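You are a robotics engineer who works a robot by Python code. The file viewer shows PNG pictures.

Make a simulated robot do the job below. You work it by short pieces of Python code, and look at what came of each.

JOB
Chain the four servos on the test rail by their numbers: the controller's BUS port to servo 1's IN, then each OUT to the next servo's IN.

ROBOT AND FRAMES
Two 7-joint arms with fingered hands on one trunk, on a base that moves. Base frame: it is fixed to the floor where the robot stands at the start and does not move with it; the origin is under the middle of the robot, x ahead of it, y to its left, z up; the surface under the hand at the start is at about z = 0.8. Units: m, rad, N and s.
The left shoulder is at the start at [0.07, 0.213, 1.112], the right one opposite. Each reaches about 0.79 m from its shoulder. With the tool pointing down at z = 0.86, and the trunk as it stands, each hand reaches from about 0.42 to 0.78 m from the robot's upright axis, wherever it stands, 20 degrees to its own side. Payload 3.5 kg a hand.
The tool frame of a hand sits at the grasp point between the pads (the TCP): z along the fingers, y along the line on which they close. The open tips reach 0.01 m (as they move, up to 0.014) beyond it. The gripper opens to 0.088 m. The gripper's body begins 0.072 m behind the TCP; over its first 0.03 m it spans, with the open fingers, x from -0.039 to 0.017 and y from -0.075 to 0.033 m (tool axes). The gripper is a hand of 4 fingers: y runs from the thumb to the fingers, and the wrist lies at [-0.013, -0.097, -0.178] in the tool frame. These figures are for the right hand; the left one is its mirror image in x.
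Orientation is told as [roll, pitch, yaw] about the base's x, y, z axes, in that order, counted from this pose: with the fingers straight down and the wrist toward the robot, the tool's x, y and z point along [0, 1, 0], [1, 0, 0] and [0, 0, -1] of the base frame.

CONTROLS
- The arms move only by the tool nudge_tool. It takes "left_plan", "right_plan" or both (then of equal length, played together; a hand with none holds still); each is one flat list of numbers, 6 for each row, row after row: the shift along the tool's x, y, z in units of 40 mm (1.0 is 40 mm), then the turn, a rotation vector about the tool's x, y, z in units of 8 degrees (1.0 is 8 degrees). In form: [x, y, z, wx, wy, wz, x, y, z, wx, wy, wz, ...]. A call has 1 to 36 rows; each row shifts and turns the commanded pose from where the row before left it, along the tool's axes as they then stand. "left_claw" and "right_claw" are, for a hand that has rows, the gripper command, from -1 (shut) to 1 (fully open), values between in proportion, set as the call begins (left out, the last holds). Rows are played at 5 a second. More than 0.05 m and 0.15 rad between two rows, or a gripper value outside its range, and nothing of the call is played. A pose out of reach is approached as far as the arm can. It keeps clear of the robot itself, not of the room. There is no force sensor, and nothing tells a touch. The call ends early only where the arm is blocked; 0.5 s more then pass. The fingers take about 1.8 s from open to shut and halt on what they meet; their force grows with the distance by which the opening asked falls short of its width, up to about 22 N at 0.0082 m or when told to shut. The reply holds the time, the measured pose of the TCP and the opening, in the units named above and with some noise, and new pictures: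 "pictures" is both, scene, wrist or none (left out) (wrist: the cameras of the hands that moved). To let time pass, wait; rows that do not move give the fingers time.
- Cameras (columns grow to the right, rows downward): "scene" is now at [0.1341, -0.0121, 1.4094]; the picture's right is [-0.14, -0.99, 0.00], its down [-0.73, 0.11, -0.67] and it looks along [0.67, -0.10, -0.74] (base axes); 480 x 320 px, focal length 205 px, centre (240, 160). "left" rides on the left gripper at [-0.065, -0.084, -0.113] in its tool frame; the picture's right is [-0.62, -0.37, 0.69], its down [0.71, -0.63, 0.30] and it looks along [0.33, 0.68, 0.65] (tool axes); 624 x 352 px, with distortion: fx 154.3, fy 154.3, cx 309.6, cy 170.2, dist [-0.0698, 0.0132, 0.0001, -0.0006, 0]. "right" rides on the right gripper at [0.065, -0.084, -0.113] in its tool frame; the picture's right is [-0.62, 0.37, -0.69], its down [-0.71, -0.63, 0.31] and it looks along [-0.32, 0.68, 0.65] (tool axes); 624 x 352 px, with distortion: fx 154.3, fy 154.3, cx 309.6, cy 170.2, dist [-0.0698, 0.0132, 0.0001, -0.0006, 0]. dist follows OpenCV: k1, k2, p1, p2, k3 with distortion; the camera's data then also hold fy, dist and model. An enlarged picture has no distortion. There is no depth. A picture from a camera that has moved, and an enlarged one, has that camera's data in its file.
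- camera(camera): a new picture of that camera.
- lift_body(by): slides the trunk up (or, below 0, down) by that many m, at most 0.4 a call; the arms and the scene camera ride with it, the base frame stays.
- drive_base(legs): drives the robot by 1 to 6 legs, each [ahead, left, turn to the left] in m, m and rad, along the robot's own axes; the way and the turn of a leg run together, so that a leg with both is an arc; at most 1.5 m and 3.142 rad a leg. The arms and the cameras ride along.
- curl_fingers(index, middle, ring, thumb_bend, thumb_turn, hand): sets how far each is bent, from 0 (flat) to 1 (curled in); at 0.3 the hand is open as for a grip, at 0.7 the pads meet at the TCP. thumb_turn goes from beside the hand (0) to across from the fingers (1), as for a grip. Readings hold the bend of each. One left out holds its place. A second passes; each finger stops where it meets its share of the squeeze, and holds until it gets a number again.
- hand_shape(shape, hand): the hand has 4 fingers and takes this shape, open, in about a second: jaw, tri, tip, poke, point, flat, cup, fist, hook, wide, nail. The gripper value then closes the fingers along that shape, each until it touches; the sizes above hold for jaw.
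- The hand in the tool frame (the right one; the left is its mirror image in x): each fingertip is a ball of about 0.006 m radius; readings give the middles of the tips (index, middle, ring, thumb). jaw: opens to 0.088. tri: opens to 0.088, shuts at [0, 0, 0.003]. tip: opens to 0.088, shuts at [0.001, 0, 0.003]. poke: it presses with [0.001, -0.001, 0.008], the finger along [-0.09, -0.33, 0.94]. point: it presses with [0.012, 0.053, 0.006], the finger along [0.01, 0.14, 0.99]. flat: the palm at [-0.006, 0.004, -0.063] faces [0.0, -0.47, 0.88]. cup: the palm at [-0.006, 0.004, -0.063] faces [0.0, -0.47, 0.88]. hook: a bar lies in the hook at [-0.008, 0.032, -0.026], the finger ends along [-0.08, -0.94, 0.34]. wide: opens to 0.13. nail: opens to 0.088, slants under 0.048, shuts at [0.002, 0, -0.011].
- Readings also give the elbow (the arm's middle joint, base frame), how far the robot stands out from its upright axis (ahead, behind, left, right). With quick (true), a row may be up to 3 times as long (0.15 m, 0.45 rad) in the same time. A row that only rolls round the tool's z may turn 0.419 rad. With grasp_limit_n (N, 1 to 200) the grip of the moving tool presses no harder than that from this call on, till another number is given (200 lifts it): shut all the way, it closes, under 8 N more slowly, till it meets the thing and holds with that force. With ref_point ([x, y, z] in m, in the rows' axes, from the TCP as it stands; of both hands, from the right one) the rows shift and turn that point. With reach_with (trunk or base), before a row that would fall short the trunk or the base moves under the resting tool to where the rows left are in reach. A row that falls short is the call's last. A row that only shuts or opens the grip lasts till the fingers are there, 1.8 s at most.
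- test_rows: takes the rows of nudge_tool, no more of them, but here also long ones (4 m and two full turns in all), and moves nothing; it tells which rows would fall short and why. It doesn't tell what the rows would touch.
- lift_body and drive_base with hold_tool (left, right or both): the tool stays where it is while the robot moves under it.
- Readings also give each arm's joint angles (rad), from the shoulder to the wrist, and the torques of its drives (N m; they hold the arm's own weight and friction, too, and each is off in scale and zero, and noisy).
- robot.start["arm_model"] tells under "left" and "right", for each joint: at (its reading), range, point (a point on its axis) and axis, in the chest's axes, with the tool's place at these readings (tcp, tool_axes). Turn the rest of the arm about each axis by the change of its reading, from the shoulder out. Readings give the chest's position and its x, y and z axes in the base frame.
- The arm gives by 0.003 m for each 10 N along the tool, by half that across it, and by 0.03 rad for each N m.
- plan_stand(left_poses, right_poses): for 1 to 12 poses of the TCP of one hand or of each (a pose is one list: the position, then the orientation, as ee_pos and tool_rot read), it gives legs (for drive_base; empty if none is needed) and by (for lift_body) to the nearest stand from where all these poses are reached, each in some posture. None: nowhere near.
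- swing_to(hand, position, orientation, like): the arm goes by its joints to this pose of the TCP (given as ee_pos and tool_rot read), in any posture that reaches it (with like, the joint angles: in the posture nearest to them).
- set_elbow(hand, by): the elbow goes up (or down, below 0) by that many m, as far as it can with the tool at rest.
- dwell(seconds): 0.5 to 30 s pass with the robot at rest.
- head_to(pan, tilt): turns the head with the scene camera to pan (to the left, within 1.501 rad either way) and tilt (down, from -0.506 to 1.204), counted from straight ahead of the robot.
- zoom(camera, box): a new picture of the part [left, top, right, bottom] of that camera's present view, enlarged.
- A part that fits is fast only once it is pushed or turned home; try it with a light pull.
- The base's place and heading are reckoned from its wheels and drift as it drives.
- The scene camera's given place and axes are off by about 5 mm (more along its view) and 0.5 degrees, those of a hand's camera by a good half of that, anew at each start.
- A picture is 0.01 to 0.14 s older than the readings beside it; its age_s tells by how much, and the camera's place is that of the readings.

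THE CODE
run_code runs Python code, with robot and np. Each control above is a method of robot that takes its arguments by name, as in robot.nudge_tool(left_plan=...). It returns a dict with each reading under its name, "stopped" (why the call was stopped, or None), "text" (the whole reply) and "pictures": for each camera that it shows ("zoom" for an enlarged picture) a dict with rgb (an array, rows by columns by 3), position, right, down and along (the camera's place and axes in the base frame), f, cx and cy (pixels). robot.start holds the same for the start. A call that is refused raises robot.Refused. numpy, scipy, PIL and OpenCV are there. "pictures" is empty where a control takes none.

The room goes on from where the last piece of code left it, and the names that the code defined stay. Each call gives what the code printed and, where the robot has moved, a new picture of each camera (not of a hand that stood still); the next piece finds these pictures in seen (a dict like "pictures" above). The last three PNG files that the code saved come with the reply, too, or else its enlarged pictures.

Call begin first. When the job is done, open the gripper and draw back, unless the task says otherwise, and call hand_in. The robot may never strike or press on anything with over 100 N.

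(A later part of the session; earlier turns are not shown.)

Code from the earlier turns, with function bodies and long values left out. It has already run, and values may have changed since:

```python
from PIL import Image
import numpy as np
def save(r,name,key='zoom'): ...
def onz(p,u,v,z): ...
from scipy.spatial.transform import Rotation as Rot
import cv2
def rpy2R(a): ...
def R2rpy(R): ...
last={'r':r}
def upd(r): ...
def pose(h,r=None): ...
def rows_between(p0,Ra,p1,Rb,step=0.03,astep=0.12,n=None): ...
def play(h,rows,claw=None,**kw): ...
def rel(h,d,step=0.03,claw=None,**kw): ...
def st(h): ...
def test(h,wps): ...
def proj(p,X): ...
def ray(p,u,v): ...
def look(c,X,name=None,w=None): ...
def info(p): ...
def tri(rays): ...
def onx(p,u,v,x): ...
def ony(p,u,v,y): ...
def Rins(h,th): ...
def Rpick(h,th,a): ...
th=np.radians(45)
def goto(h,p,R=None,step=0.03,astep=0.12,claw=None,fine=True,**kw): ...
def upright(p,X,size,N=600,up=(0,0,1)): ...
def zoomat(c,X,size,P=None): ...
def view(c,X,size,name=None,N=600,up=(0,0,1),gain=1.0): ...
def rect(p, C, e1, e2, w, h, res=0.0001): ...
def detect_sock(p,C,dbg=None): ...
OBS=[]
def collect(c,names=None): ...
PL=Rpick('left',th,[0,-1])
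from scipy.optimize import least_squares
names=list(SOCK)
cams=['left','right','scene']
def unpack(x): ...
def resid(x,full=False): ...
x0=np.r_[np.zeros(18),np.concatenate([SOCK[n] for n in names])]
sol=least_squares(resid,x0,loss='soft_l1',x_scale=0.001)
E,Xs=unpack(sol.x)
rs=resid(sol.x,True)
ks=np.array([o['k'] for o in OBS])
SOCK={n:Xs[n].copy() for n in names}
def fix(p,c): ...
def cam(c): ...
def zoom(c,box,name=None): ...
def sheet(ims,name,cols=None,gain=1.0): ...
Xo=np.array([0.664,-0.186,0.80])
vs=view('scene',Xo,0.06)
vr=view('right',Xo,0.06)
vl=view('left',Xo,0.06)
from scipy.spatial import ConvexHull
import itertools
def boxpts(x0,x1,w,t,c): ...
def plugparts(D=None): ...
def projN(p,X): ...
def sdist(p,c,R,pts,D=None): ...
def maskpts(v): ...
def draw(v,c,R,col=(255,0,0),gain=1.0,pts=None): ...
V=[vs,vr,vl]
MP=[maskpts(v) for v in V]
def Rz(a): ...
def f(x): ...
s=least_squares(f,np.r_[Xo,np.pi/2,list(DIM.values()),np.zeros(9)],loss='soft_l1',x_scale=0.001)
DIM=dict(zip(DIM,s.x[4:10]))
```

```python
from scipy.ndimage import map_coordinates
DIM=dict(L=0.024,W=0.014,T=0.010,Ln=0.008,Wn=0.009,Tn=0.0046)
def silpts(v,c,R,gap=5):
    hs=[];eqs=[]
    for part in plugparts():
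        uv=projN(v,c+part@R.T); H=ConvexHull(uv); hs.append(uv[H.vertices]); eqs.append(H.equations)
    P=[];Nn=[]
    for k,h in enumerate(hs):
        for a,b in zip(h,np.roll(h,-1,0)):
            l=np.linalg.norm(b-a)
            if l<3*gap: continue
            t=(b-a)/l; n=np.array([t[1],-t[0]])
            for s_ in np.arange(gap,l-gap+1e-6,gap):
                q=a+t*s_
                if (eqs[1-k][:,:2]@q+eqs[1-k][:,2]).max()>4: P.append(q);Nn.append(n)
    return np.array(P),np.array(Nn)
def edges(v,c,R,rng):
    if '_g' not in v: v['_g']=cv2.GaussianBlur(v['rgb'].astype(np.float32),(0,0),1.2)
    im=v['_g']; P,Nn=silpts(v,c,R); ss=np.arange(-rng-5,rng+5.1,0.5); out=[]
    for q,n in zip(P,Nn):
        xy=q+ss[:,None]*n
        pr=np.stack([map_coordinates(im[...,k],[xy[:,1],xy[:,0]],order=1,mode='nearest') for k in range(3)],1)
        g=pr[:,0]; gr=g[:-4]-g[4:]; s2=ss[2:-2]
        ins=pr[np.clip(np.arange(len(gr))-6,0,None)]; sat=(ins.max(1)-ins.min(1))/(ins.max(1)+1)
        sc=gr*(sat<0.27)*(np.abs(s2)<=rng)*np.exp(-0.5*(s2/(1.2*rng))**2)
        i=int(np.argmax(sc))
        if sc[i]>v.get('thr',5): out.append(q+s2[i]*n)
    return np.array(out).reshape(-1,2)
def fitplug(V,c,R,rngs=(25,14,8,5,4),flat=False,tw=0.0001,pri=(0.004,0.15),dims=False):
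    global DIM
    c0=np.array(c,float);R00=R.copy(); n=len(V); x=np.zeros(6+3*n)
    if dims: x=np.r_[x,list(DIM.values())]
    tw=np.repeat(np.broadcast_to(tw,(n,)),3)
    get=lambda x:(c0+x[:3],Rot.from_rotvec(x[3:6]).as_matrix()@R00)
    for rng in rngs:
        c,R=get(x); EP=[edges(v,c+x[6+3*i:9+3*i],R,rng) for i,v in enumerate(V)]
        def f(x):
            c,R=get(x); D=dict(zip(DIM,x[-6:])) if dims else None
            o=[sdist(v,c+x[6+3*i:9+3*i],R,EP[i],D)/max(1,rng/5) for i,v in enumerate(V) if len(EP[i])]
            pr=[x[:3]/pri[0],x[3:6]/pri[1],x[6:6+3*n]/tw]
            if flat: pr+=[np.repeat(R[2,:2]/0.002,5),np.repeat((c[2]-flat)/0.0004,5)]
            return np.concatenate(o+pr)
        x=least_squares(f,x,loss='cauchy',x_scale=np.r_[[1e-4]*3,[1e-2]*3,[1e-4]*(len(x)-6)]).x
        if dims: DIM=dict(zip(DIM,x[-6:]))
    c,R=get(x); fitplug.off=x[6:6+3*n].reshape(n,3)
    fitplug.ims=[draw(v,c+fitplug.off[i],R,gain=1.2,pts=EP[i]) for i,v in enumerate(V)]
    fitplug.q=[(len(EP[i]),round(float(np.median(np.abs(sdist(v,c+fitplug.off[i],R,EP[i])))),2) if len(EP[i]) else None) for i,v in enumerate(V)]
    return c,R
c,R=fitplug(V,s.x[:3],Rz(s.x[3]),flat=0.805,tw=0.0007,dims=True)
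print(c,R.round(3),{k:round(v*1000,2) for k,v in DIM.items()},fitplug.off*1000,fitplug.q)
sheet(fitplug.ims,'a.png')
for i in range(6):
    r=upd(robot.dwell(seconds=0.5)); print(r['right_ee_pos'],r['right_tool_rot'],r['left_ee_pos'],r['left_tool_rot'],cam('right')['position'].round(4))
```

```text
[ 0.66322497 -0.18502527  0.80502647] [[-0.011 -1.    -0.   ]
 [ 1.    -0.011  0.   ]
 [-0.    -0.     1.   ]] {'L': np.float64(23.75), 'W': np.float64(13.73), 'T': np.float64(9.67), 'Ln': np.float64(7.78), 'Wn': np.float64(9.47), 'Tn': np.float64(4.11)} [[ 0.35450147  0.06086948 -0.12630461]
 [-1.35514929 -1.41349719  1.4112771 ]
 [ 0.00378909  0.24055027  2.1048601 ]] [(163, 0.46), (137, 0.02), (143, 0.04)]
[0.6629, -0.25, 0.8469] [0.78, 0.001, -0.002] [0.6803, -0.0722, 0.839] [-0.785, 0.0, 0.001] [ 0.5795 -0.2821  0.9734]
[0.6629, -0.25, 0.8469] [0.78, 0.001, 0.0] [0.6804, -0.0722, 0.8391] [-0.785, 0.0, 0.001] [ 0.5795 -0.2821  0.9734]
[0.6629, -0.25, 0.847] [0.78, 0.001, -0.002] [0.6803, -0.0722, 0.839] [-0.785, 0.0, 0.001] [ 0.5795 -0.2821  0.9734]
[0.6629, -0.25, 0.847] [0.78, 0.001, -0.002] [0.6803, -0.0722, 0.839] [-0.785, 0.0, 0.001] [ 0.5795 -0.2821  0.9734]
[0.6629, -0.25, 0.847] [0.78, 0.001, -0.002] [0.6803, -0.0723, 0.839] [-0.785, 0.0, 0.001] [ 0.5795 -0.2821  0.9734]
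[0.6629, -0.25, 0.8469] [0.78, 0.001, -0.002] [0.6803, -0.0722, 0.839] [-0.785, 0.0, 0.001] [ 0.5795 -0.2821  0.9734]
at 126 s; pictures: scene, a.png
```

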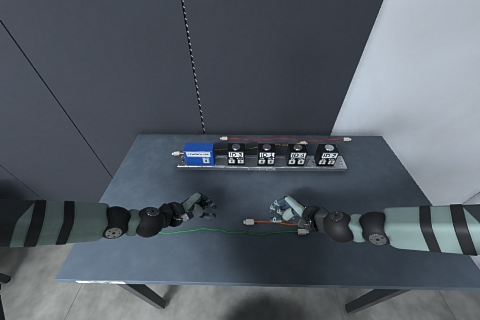

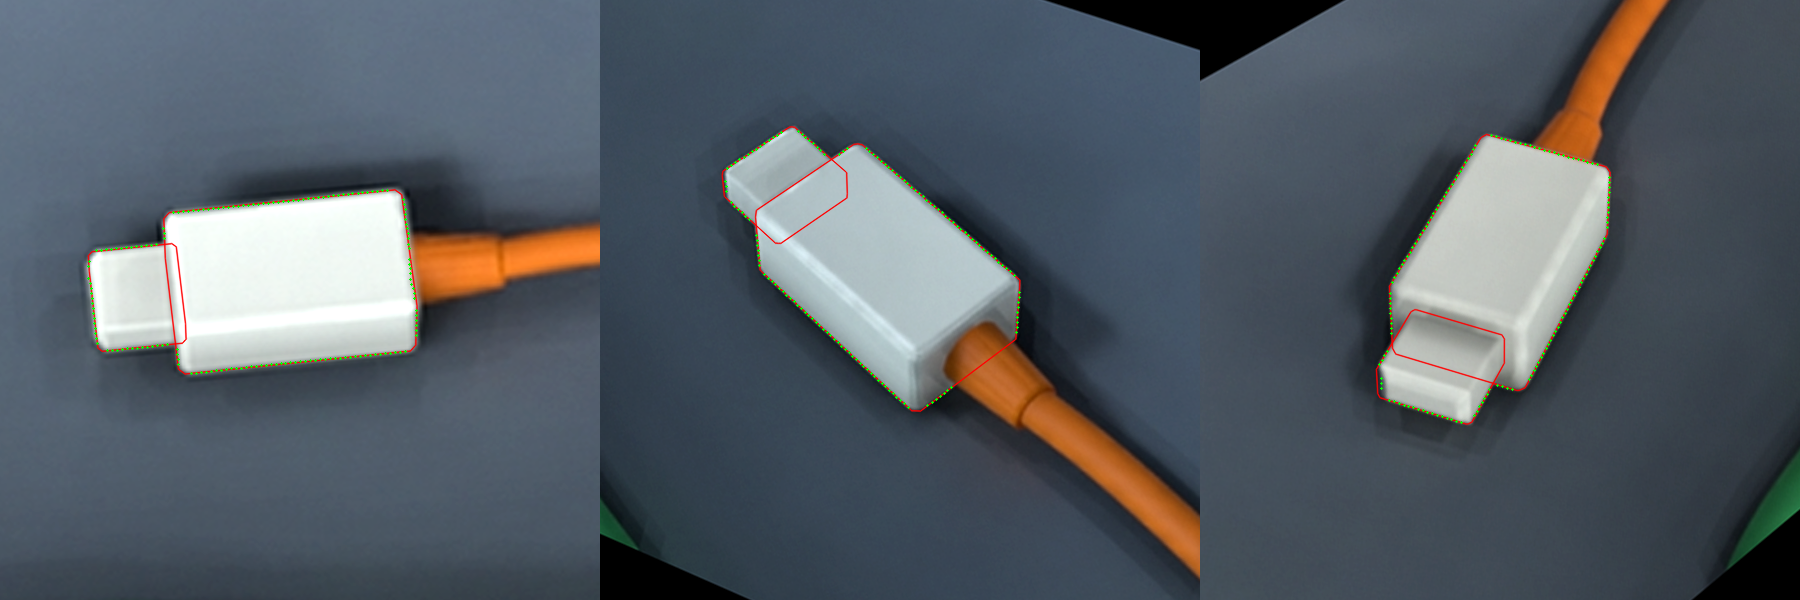

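```python
DIM=dict(L=0.0239,W=0.0139,T=0.00985,Ln=0.0079,Wn=0.0095,Tn=0.0042)
CMD={h:pose(h) for h in ('left','right')}
def sync():
    for h in CMD: CMD[h]=pose(h)
def integ(p,R,rows):
    for q in np.array(rows).reshape(-1,6):
        p=p+R@q[:3]*0.04; R=R@Rot.from_rotvec(q[3:]*np.radians(8)).as_matrix()
    return p,R
def blend(h,k):
    p,R=CMD[h]; pm,Rm=pose(h); e=pm-p; ea=Rot.from_matrix(Rm@R.T).as_rotvec()
    if np.linalg.norm(e)>0.006 or np.linalg.norm(ea)>0.03: print('  !!',h,'off by',(e*1000).round(1),ea.round(3))
    CMD[h]=(p+k*e,Rot.from_rotvec(k*ea).as_matrix()@R); return e,ea
def asR(R,Ra):
    if R is None: return Ra
    R=np.array(R,float); return rpy2R(R) if R.shape==(3,) else R
def go(h,p,R=None,step=0.03,astep=0.12,claw=None,k=0.3,tail=2,**kw):
    p0,Ra=CMD[h]; R=asR(R,Ra); p=np.array(p,float)
    r=play(h,rows_between(p0,Ra,p,R,step,astep)+[0.]*6*tail,claw,**kw)
    if r.get('stopped'): CMD[h]=pose(h); return r
    CMD[h]=(p,R); go.e=blend(h,k); return r
def by(h,d,step=0.005,k=0,**kw): return go(h,CMD[h][0]+np.array(d,float),step=step,k=k,**kw)
def grip(h,c,**kw): return play(h,[0.]*6,claw=c,**kw)
def tips(h): 
    t=np.array(last['r'][h+'_fingertips']); return t[0],t[3]
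for cl in (-0.7,-0.4):
    r=grip('right',cl); print(tips('right'),r['right_opening'])
cO,RO=c,R
Rg=Rpick('right',th,RO[:,0]); a=RO[:,0]
m=np.array([-0.0003,-0.001,0.0024])
tgt=cO-0.0025*a; tgt[2]=0.807; tcp=tgt-Rg@m; print(tcp)
go('right',tcp+[0,0,0.04],Rg); print(go.e); go('right',tcp+[0,0,0.02],Rg); print(go.e)
vr=view('right',cO+[0,0,0.008],0.06); vl=view('left',cO+[0,0,0.008],0.06); vs=view('scene',cO+[0,0,0.008],0.06)
sheet([vs,vr,vl],'a.png',gain=1.2)
```

```text
(array([0.0013, 0.0116, 0.004 ]), array([ 0.0005, -0.0131,  0.0028])) 0.0138
(array([-0.0007,  0.0195,  0.0027]), array([-0.0001, -0.0203,  0.0025])) 0.0265
[ 0.66427063 -0.18899846  0.80890919]
(array([0.00092937, 0.00129846, 0.00139081]), array([0.00152227, 0.00602068, 0.00351883]))
(array([ 1.29366253e-04, -1.54061837e-06, -1.70918831e-03]), array([-0.00035541, -0.00300537,  0.00552305]))
at 130 s; pictures: scene, right, a.png
```

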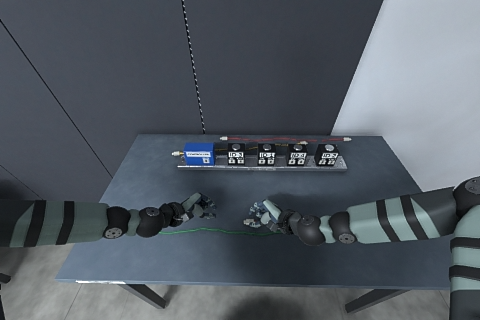

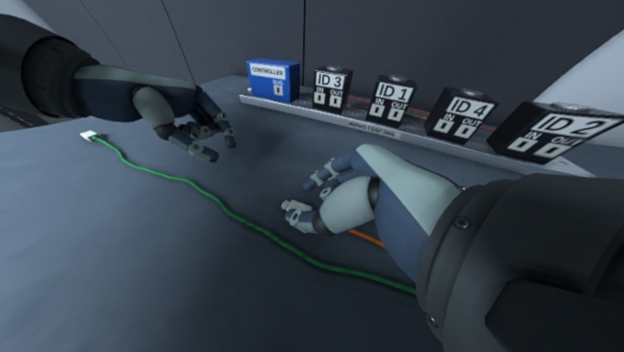

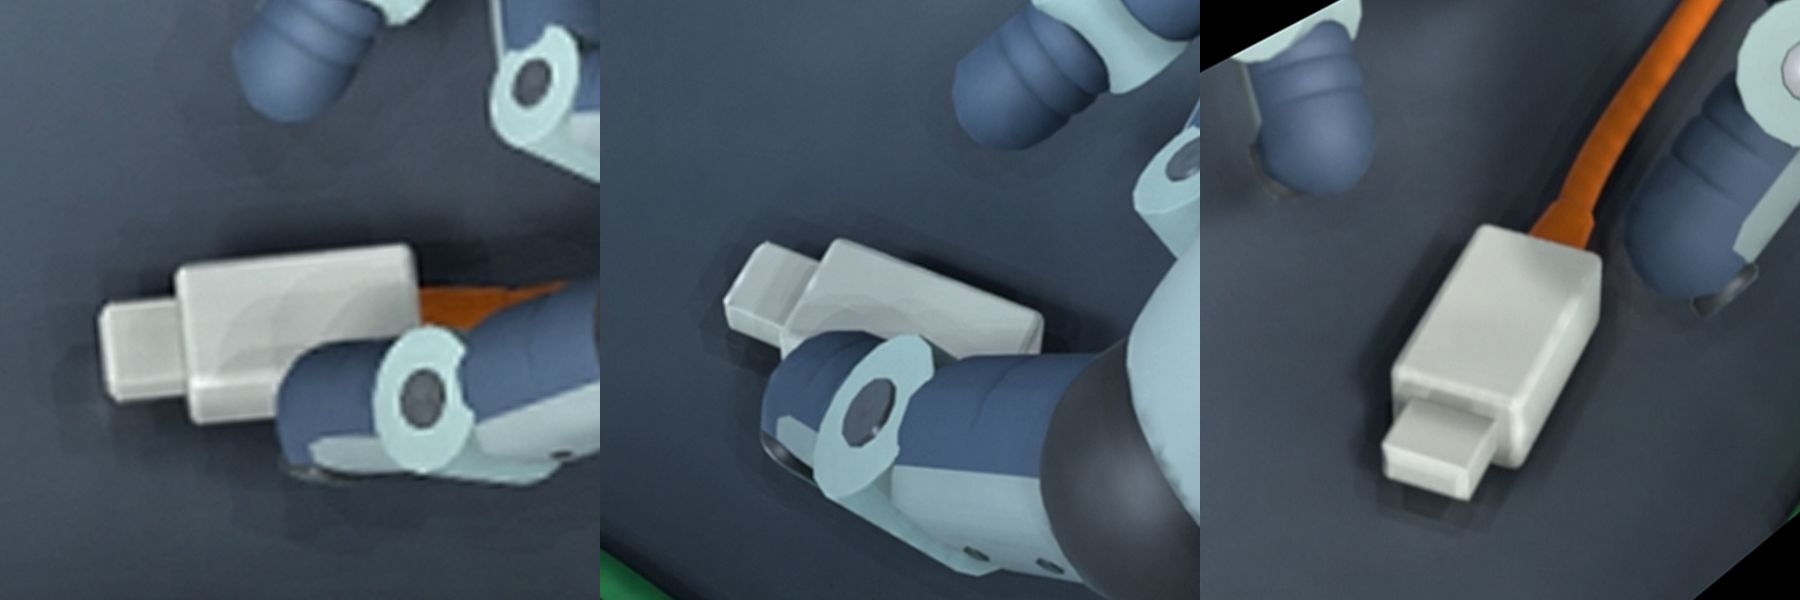

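```python
print(tri([ray(vs,290,66),ray(vr,410,93),ray(vl,118,138)]),tri([ray(vs,340,402),ray(vr,225,392),ray(vl,488,237)]))
p,R=CMD['right']; print([ (p+R@t).round(4) for t in tips('right')])
go('right',tcp+[0,0,0.006],Rg,step=0.005,k=0.2); print(go.e)
go('right',tcp,Rg,step=0.003,k=0); print(go.e, tips('right'))
vr=view('right',cO,0.06); vl=view('left',cO,0.06); vs=view('scene',cO,0.06)
sheet([vs,vr,vl],'a.png',gain=1.2)
```

```text
(array([ 0.68339195, -0.18702781,  0.82524018]), [0.001, 0.0008, 0.0007]) (array([ 0.64456714, -0.18693118,  0.8261017 ]), [0.0003, 0.0005, 0.0003])
[array([ 0.6838, -0.1873,  0.826 ]), array([ 0.644 , -0.1876,  0.8265])]
(array([ 6.29366253e-04, -1.40154062e-03,  9.08116908e-05]), array([ 0.00265852, -0.00396255,  0.00552884]))
(array([ 0.00072937, -0.00020154, -0.00070919]), array([ 0.00265852, -0.00396255,  0.00552884])) (array([-0.0007,  0.0195,  0.0027]), array([ 0.0006, -0.0203,  0.0031]))
at 132 s; pictures: scene, right, a.png
```

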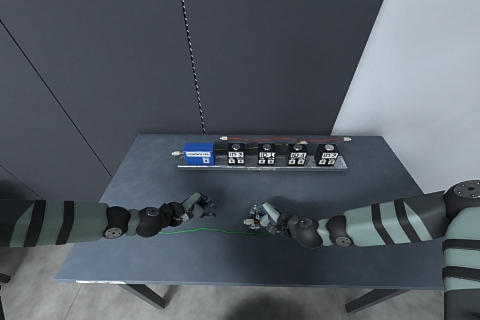

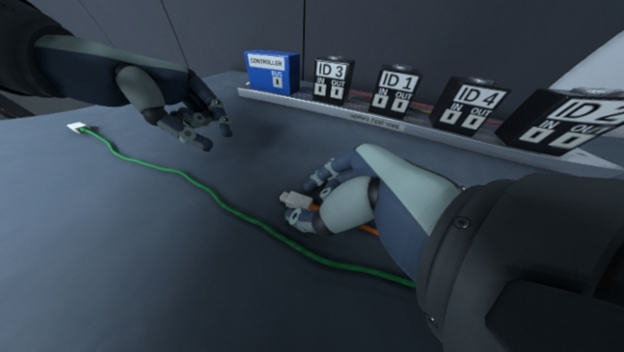

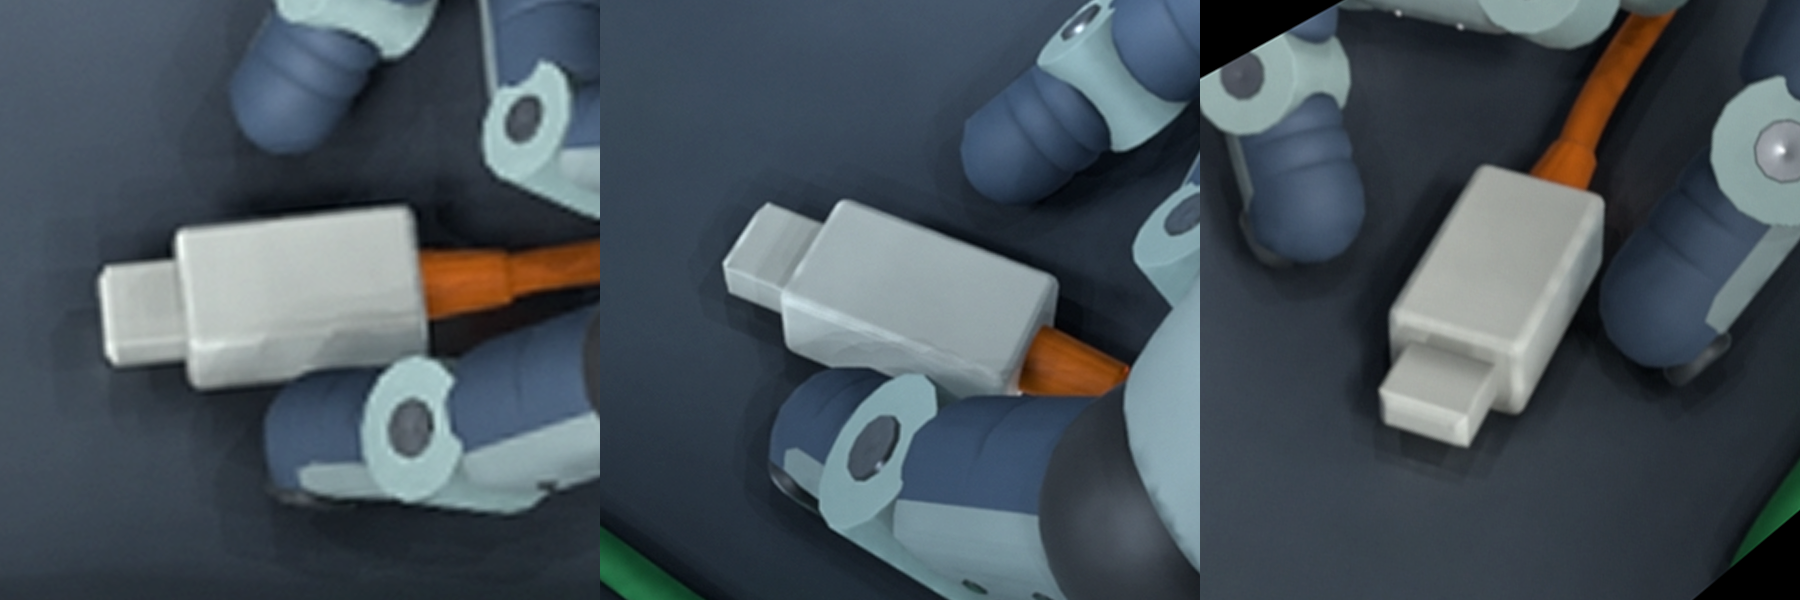

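```python
r=grip('right',-1,grasp_limit_n=12); print(tips('right'),r['right_opening'],r['right_bend'])
r=play('right',[0.]*18); print(tips('right'),r['right_opening'],r['right_bend'])
vr=view('right',cO,0.06); vl=view('left',cO,0.06); vs=view('scene',cO,0.06)
sheet([vs,vr,vl],'a.png',gain=1.2)
r=by('right',[0,0,0.016],step=0.004); print(tips('right'),r['right_opening'],r['right_bend'])
X=cO+[0,0,0.016]
vr=view('right',X,0.06); vl=view('left',X,0.06); vs=view('scene',X,0.06)
c,R=fitplug([vs,vr,vl],X,RO,tw=0.001); print(c,R.round(3),fitplug.q)
sheet(fitplug.ims,'b.png')
```

```text
(array([0.0003, 0.0121, 0.0027]), array([ 0.0004, -0.0121,  0.0029])) 0.0118 [0.63, 0.93, 0.95, 0.66, 1.0]
(array([0.0014, 0.0119, 0.0023]), array([ 0.0005, -0.0095,  0.0021])) 0.0119 [0.64, 0.98, 0.99, 0.66, 1.0]
(array([0.0007, 0.0078, 0.0033]), array([ 0.0002, -0.005 ,  0.0032])) 0.0007 [0.66, 0.93, 0.95, 0.7, 1.0]
[ 0.66259048 -0.18397864  0.82012923] [[-0.028 -0.888 -0.459]
 [ 0.999 -0.005 -0.05 ]
 [ 0.042 -0.459  0.887]] [(78, 0.55), (24, 1.78), (69, 0.9)]
at 136 s; pictures: scene, right, a.png, b.png
```

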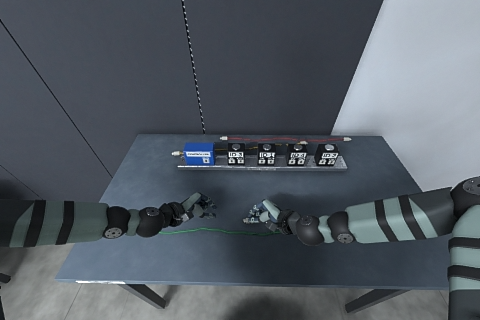

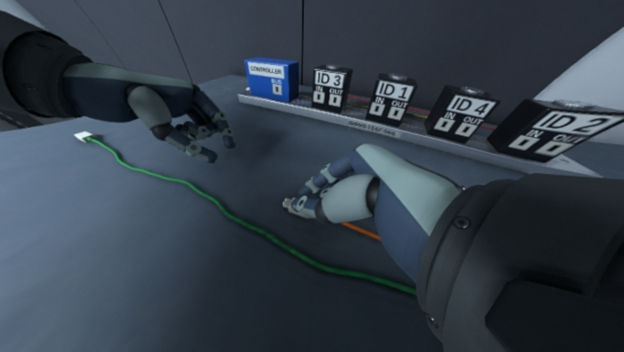

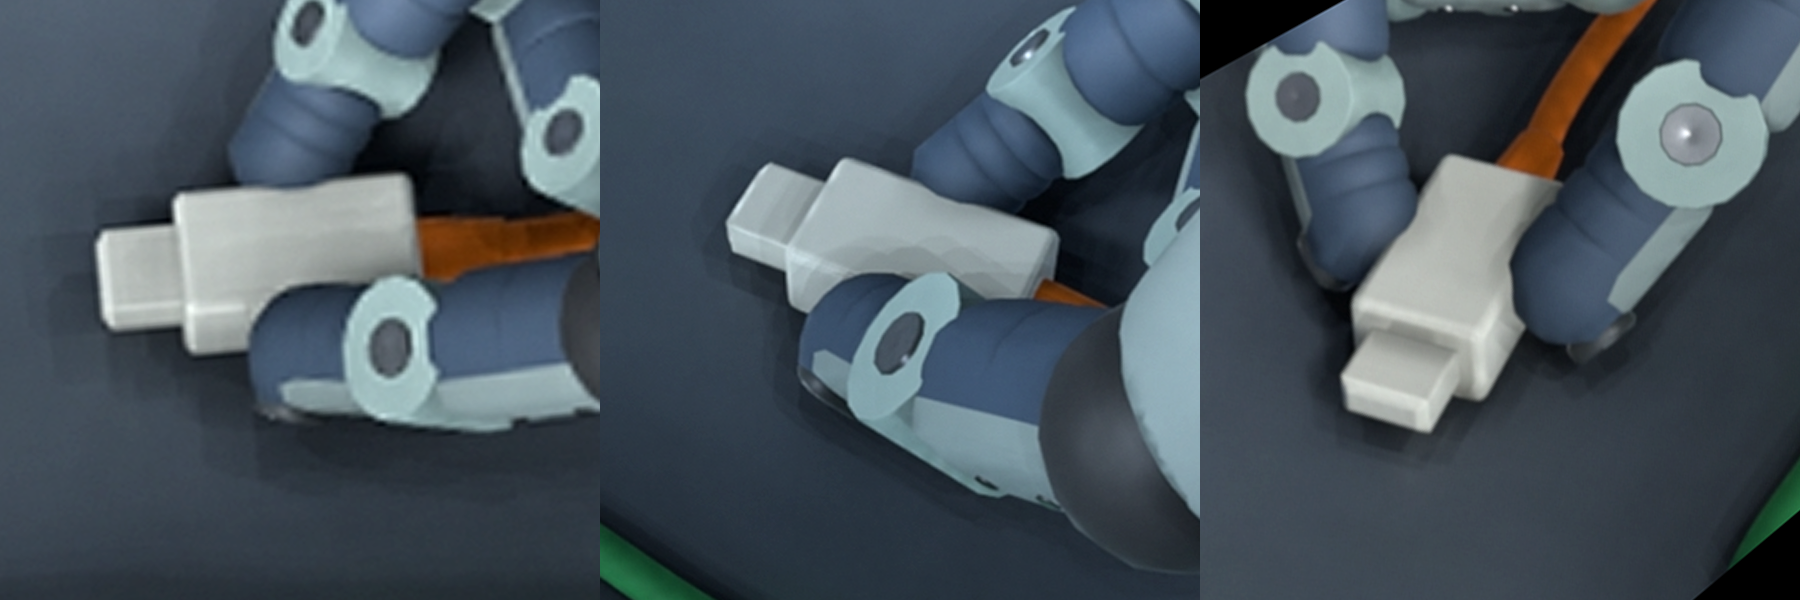

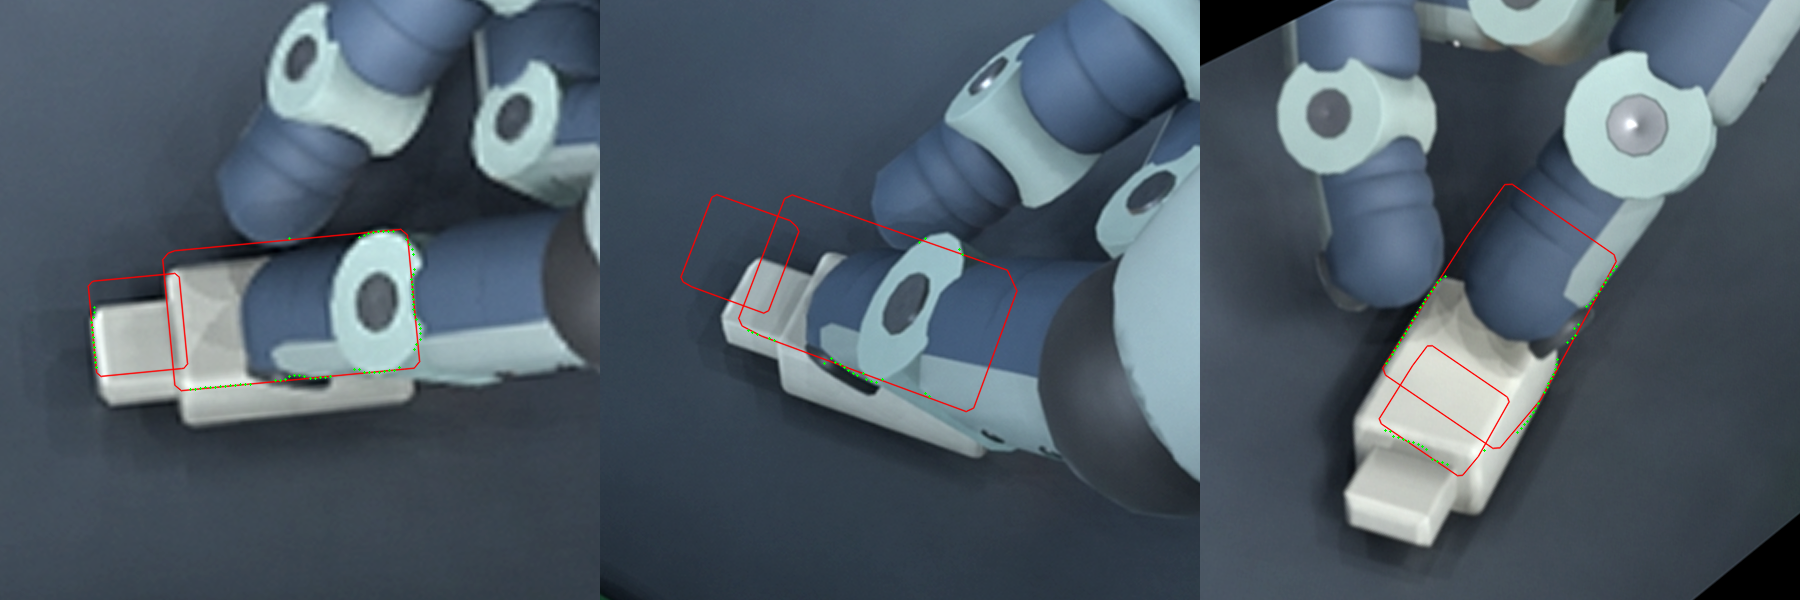

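```python
r=grip('right',-0.4); by('right',[0,0,0.01])
vr=view('right',cO,0.06); vl=view('left',cO,0.06); vs=view('scene',cO,0.06)
cO,RO=fitplug([vs,vl],cO+[0.003,0,0],RO,flat=0.805,tw=0.001); print(cO,RO[:,0],fitplug.q,fitplug.off*1000)
ims=list(fitplug.ims)
Rg=Rpick('right',th,RO[:,0]); tgt=cO-0.0025*RO[:,0]; tgt[2]=0.807; tcp=tgt-Rg@m
go('right',tcp+[0,0,0.002],Rg,step=0.005,k=0)
VV=[]
for i in range(6):
    VV.append((view('left',cO,0.06,N=400),view('scene',cO,0.06,N=400))); r=last['r']
    print(2-i,r['right_ee_pos'],r['right_fingertips'],r['right_joint torques'])
    if i<5: by('right',[0,0,-0.001])
sheet([v[0] for v in VV],'a.png',cols=3,gain=1.4); sheet(ims,'b.png')
```

```text
[ 0.66805285 -0.18505481  0.80499907] [-2.45193473e-02  9.99699351e-01  9.90520613e-05] [(121, 0.49), (141, 0.01)] [[-0.00241058  0.62371592 -0.6374179 ]
 [ 0.0978458  -0.62961133  0.55077144]]
2 [0.6687, -0.1886, 0.8109] [[-0.0004, 0.0178, 0.0032], [-0.0067, -0.0022, -0.0393], [-0.0214, -0.0056, -0.0471], [-0.0006, -0.0188, 0.0027]] [9.79, -0.09, 5.84, 1.03, -1.06, 0.09, 0.0]
1 [0.6709, -0.1892, 0.8095] [[-0.0004, 0.0178, 0.0032], [-0.0067, -0.0022, -0.0393], [-0.0214, -0.0056, -0.0471], [-0.0006, -0.0188, 0.0027]] [9.52, 0.54, 5.13, 1.41, -0.91, 0.03, -0.08]
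0 [0.6714, -0.1892, 0.8093] [[-0.0004, 0.0178, 0.0032], [-0.0067, -0.0022, -0.0393], [-0.0214, -0.0056, -0.0471], [0.0008, -0.0196, 0.002]] [9.81, -0.24, 5.04, 0.57, -0.63, 0.06, -0.03]
-1 [0.6714, -0.1893, 0.8092] [[-0.0004, 0.0178, 0.0032], [-0.0067, -0.0022, -0.0393], [-0.0214, -0.0056, -0.0471], [0.0008, -0.0196, 0.002]] [9.28, 0.11, 4.15, 0.87, -0.29, 0.0, -0.08]
-2 [0.671, -0.1878, 0.8103] [[-0.0004, 0.0178, 0.0032], [-0.0067, -0.0022, -0.0393], [-0.0214, -0.0056, -0.0471], [-0.0003, -0.0201, 0.0013]] [8.07, -0.26, 3.52, 0.74, -0.13, 0.15, -0.22]
-3 [0.6707, -0.188, 0.8102] [[-0.0004, 0.0178, 0.0032], [-0.0067, -0.0022, -0.0393], [-0.0214, -0.0056, -0.0471], [-0.0003, -0.0201, 0.0013]] [8.44, 0.02, 2.98, 0.29, 0.24, 0.12, -0.21]
at 143 s; pictures: scene, right, a.png, b.png
```

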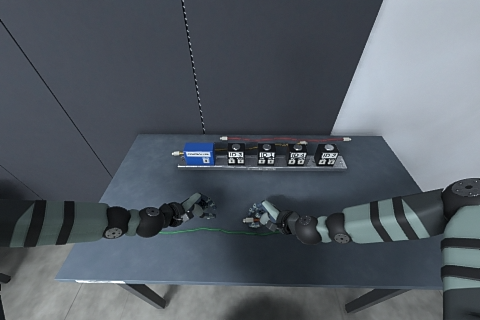

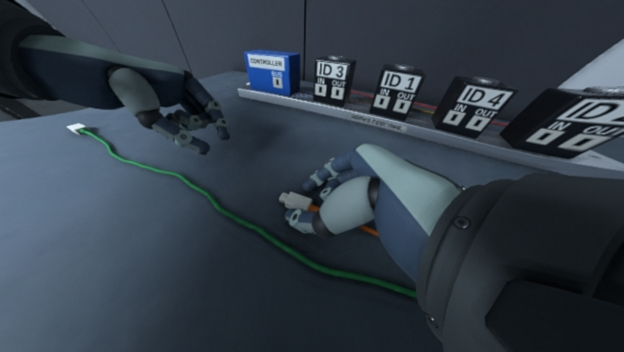

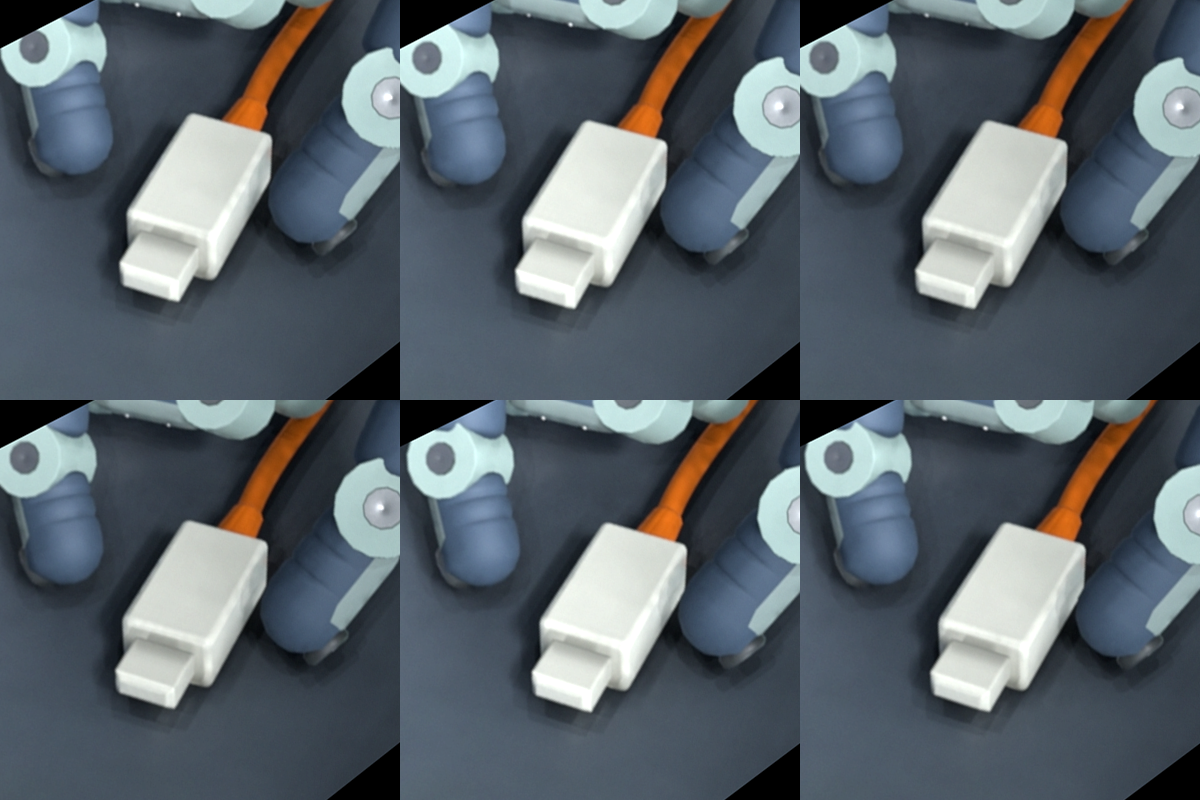

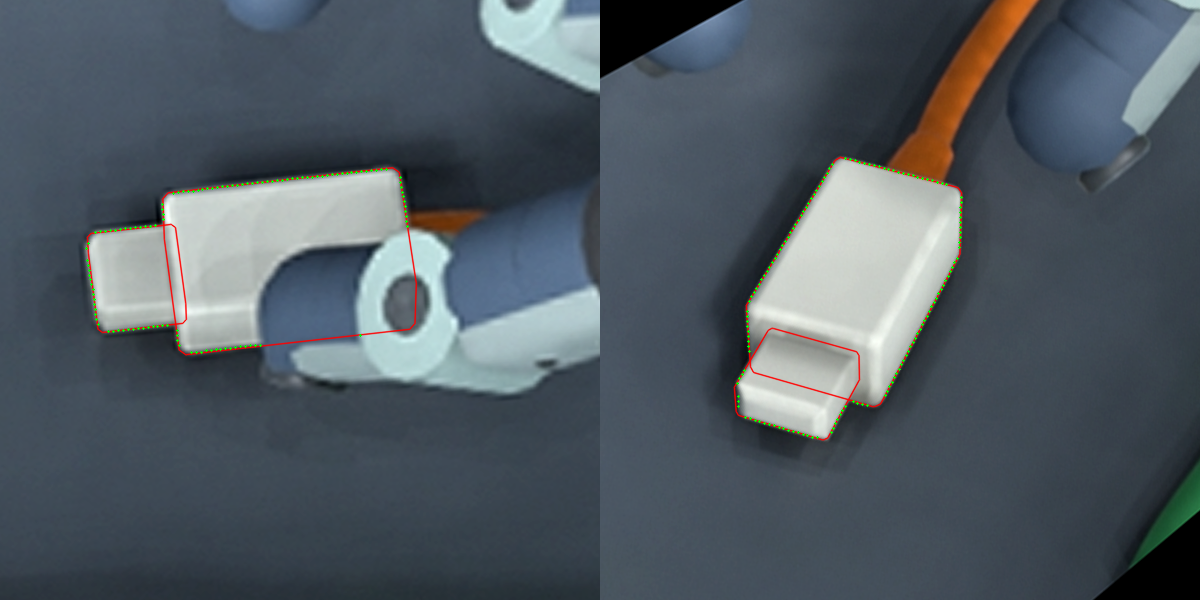

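```python
by('right',[-0.001,0,0.004])
grip('right',-0.6); print(tips('right'))
VV=[]
def snap(X,sz=0.05): 
    VV.append((view('left',X,sz,N=400),view('right',X,sz,N=400))); r=last['r']
    print(r['right_ee_pos'],tips('right'),r['right_opening'],r['right_bend'],r['right_joint torques'])
snap(cO)
r=grip('right',-1,grasp_limit_n=6); snap(cO)
play('right',[0.]*30); snap(cO)
for i in range(3):
    by('right',[0,0,0.002]); snap(cO)
sheet([v[0] for v in VV],'a.png',cols=3,gain=1.4); sheet([v[1] for v in VV],'b.png',cols=3,gain=1.4)
```

```text
(array([0.0003, 0.0099, 0.0019]), array([ 0.0011, -0.0123,  0.0011]))
[0.6695, -0.1873, 0.81] (array([0.0003, 0.0099, 0.0019]), array([ 0.0011, -0.0123,  0.0011])) 0.0173 [0.67, 0.95, 0.97, 0.62, 1.0] [10.14, 0.19, 5.77, 1.1, -1.05, 0.03, 0.01]
[0.6695, -0.1873, 0.8099] (array([0.    , 0.0114, 0.0033]), array([ 0.0001, -0.0119,  0.0021])) 0.0116 [0.65, 0.96, 0.97, 0.65, 1.0] [9.73, -0.16, 5.78, 1.01, -1.06, 0.07, -0.03]
[0.6695, -0.1873, 0.8099] (array([0.0003, 0.011 , 0.0032]), array([ 0.0001, -0.0119,  0.0021])) 0.0115 [0.65, 0.97, 0.99, 0.65, 1.0] [10.12, 0.19, 5.79, 1.09, -1.04, 0.04, 0.01]
[0.6698, -0.1884, 0.8118] (array([-0.0002,  0.0107,  0.0033]), array([ 0.0001, -0.0119,  0.0021])) 0.0102 [0.64, 0.97, 0.99, 0.65, 1.0] [10.08, 0.18, 5.72, 1.15, -1.01, 0.03, 0.0]
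[0.6693, -0.1887, 0.8142] (array([-0.0002,  0.0107,  0.0033]), array([ 0.0001, -0.0119,  0.0021])) 0.0102 [0.64, 0.97, 0.99, 0.65, 1.0] [10.19, 0.33, 5.89, 1.03, -1.02, 0.04, 0.02]
[0.6696, -0.1895, 0.8167] (array([-0.0002,  0.0107,  0.0033]), array([ 0.0001, -0.0119,  0.0021])) 0.0102 [0.64, 0.97, 0.99, 0.65, 1.0] [10.35, 0.15, 5.75, 0.91, -1.02, 0.03, 0.01]
at 150 s; pictures: scene, right, a.png, b.png
```

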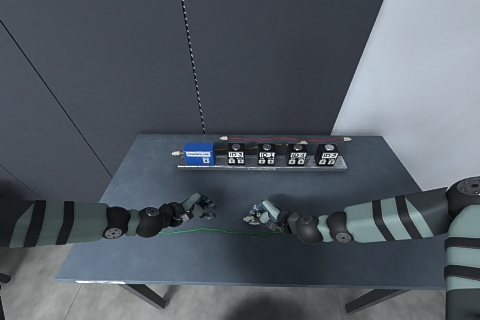

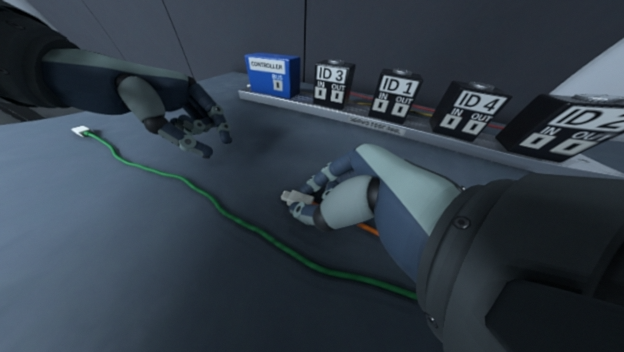

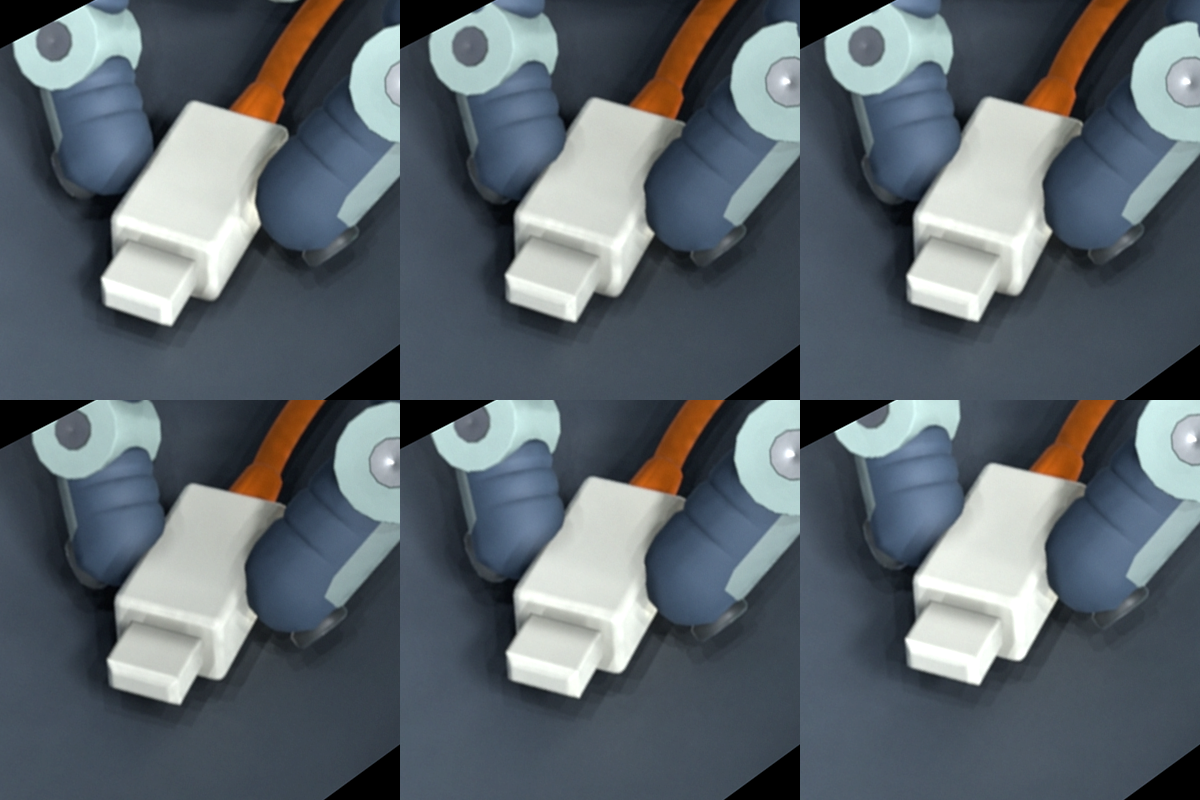

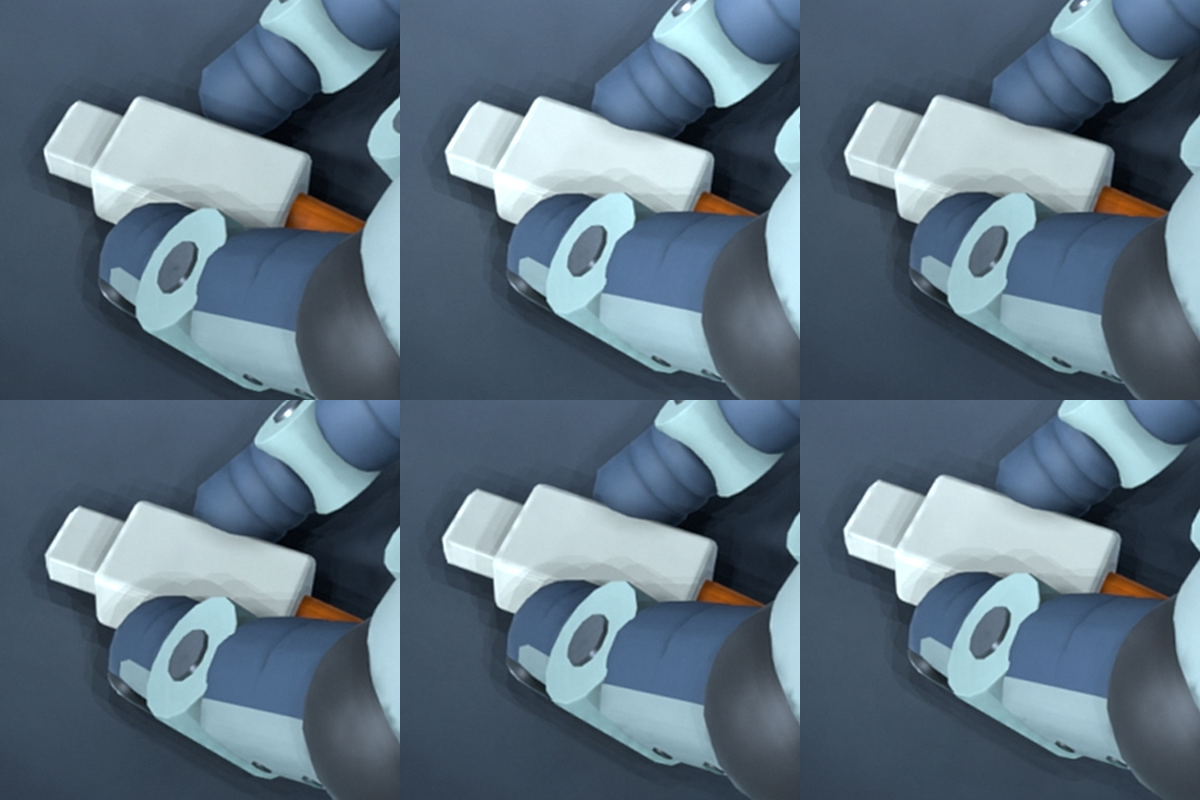

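```python
by('right',[0,0,0.012],step=0.002); r=last['r']; print(r['right_ee_pos'],tips('right'),r['right_opening'])
X=cO+[0.001,0,0.018]
vr=view('right',X,0.06); vl=view('left',X,0.06); vs=view('scene',X,0.06)
c,R=fitplug([vs,vr,vl],X,RO,tw=0.001); print(c,R.round(3),fitplug.q,fitplug.off*1000)
sheet(fitplug.ims,'b.png')
```

```text
[0.6696, -0.1881, 0.8271] (array([-0.0002,  0.0107,  0.0033]), array([ 0.0001, -0.0119,  0.0021])) 0.0102
[ 0.66802382 -0.18514734  0.82360203] [[-0.046 -0.999  0.024]
 [ 0.999 -0.047 -0.027]
 [ 0.028  0.023  0.999]] [(123, 0.54), (104, 0.5), (110, 0.49)] [[ 4.96285568  0.35481465 -7.07474972]
 [ 0.18460917 -0.20942666  0.66224497]
 [-0.57593059 -0.12208634 -0.31280749]]
at 152 s; pictures: scene, right, b.png
```

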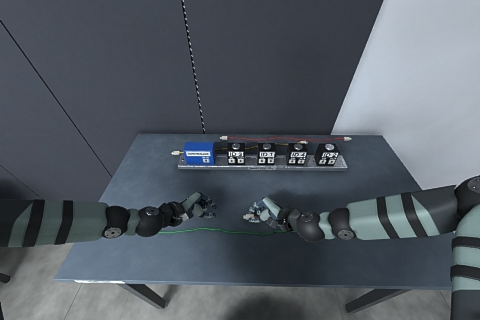

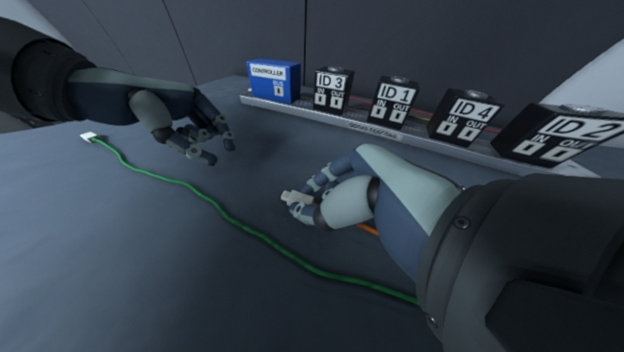

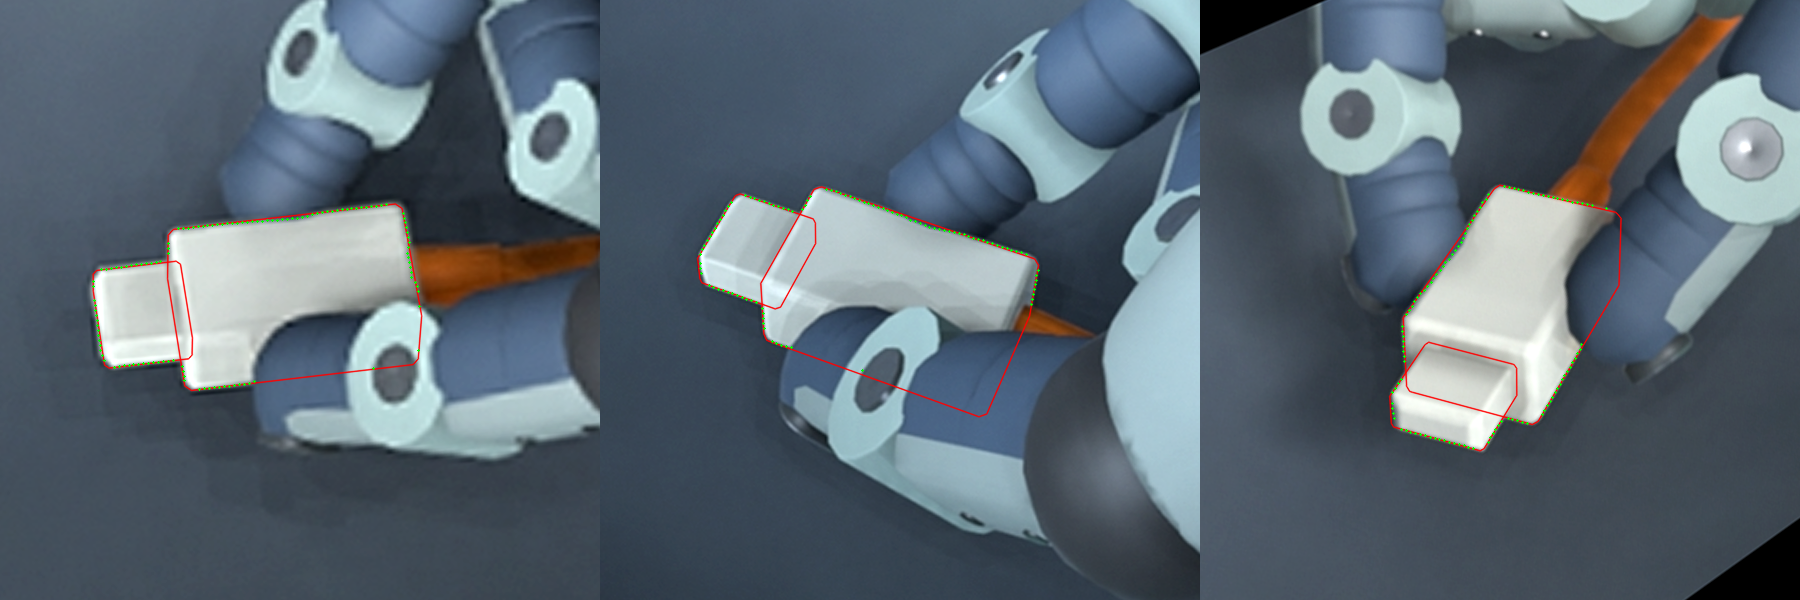

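```python
by('right',[0,0,-0.012],step=0.003)
X=c+[0,0,-0.012]; VV=[]
snap(X)
for F in (9,12,16,22):
    grip('right',-1,grasp_limit_n=F); play('right',[0.]*30); snap(X)
    if last['r']['right_opening']<0.007: break
sheet([v[0] for v in VV],'a.png',cols=3,gain=1.4); sheet([v[1] for v in VV],'b.png',cols=3,gain=1.4)
```

```text
[0.6689, -0.1882, 0.8158] (array([-0.0002,  0.0107,  0.0033]), array([ 0.0001, -0.0119,  0.0021])) 0.0102 [0.64, 0.97, 0.99, 0.65, 1.0] [10.31, 0.07, 5.97, 1.24, -1.04, 0.06, 0.02]
[0.669, -0.1881, 0.8161] (array([0.0006, 0.0099, 0.0025]), array([ 0.0005, -0.0132,  0.0027])) 0.0085 [0.65, 0.98, 1.0, 0.66, 1.0] [10.12, 0.13, 5.93, 1.07, -1.04, 0.04, 0.01]
[0.669, -0.1881, 0.816] (array([0.0006, 0.0099, 0.0025]), array([-0.0003, -0.0117,  0.0032])) 0.0087 [0.66, 0.99, 1.0, 0.66, 1.0] [10.09, 0.12, 5.85, 1.16, -1.04, 0.05, 0.02]
[0.669, -0.1882, 0.8161] (array([0.0008, 0.0098, 0.0045]), array([-0.0003, -0.0117,  0.0032])) 0.0076 [0.65, 1.0, 1.0, 0.67, 1.0] [10.1, 0.1, 5.85, 1.07, -1.05, 0.05, 0.01]
[0.669, -0.1882, 0.816] (array([0.0026, 0.0107, 0.004 ]), array([-0.0006, -0.0107,  0.0031])) 0.0066 [0.65, 1.0, 1.0, 0.66, 1.0] [10.01, 0.06, 5.89, 1.08, -1.04, 0.05, 0.01]
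at 160 s; pictures: scene, right, a.png, b.png
```

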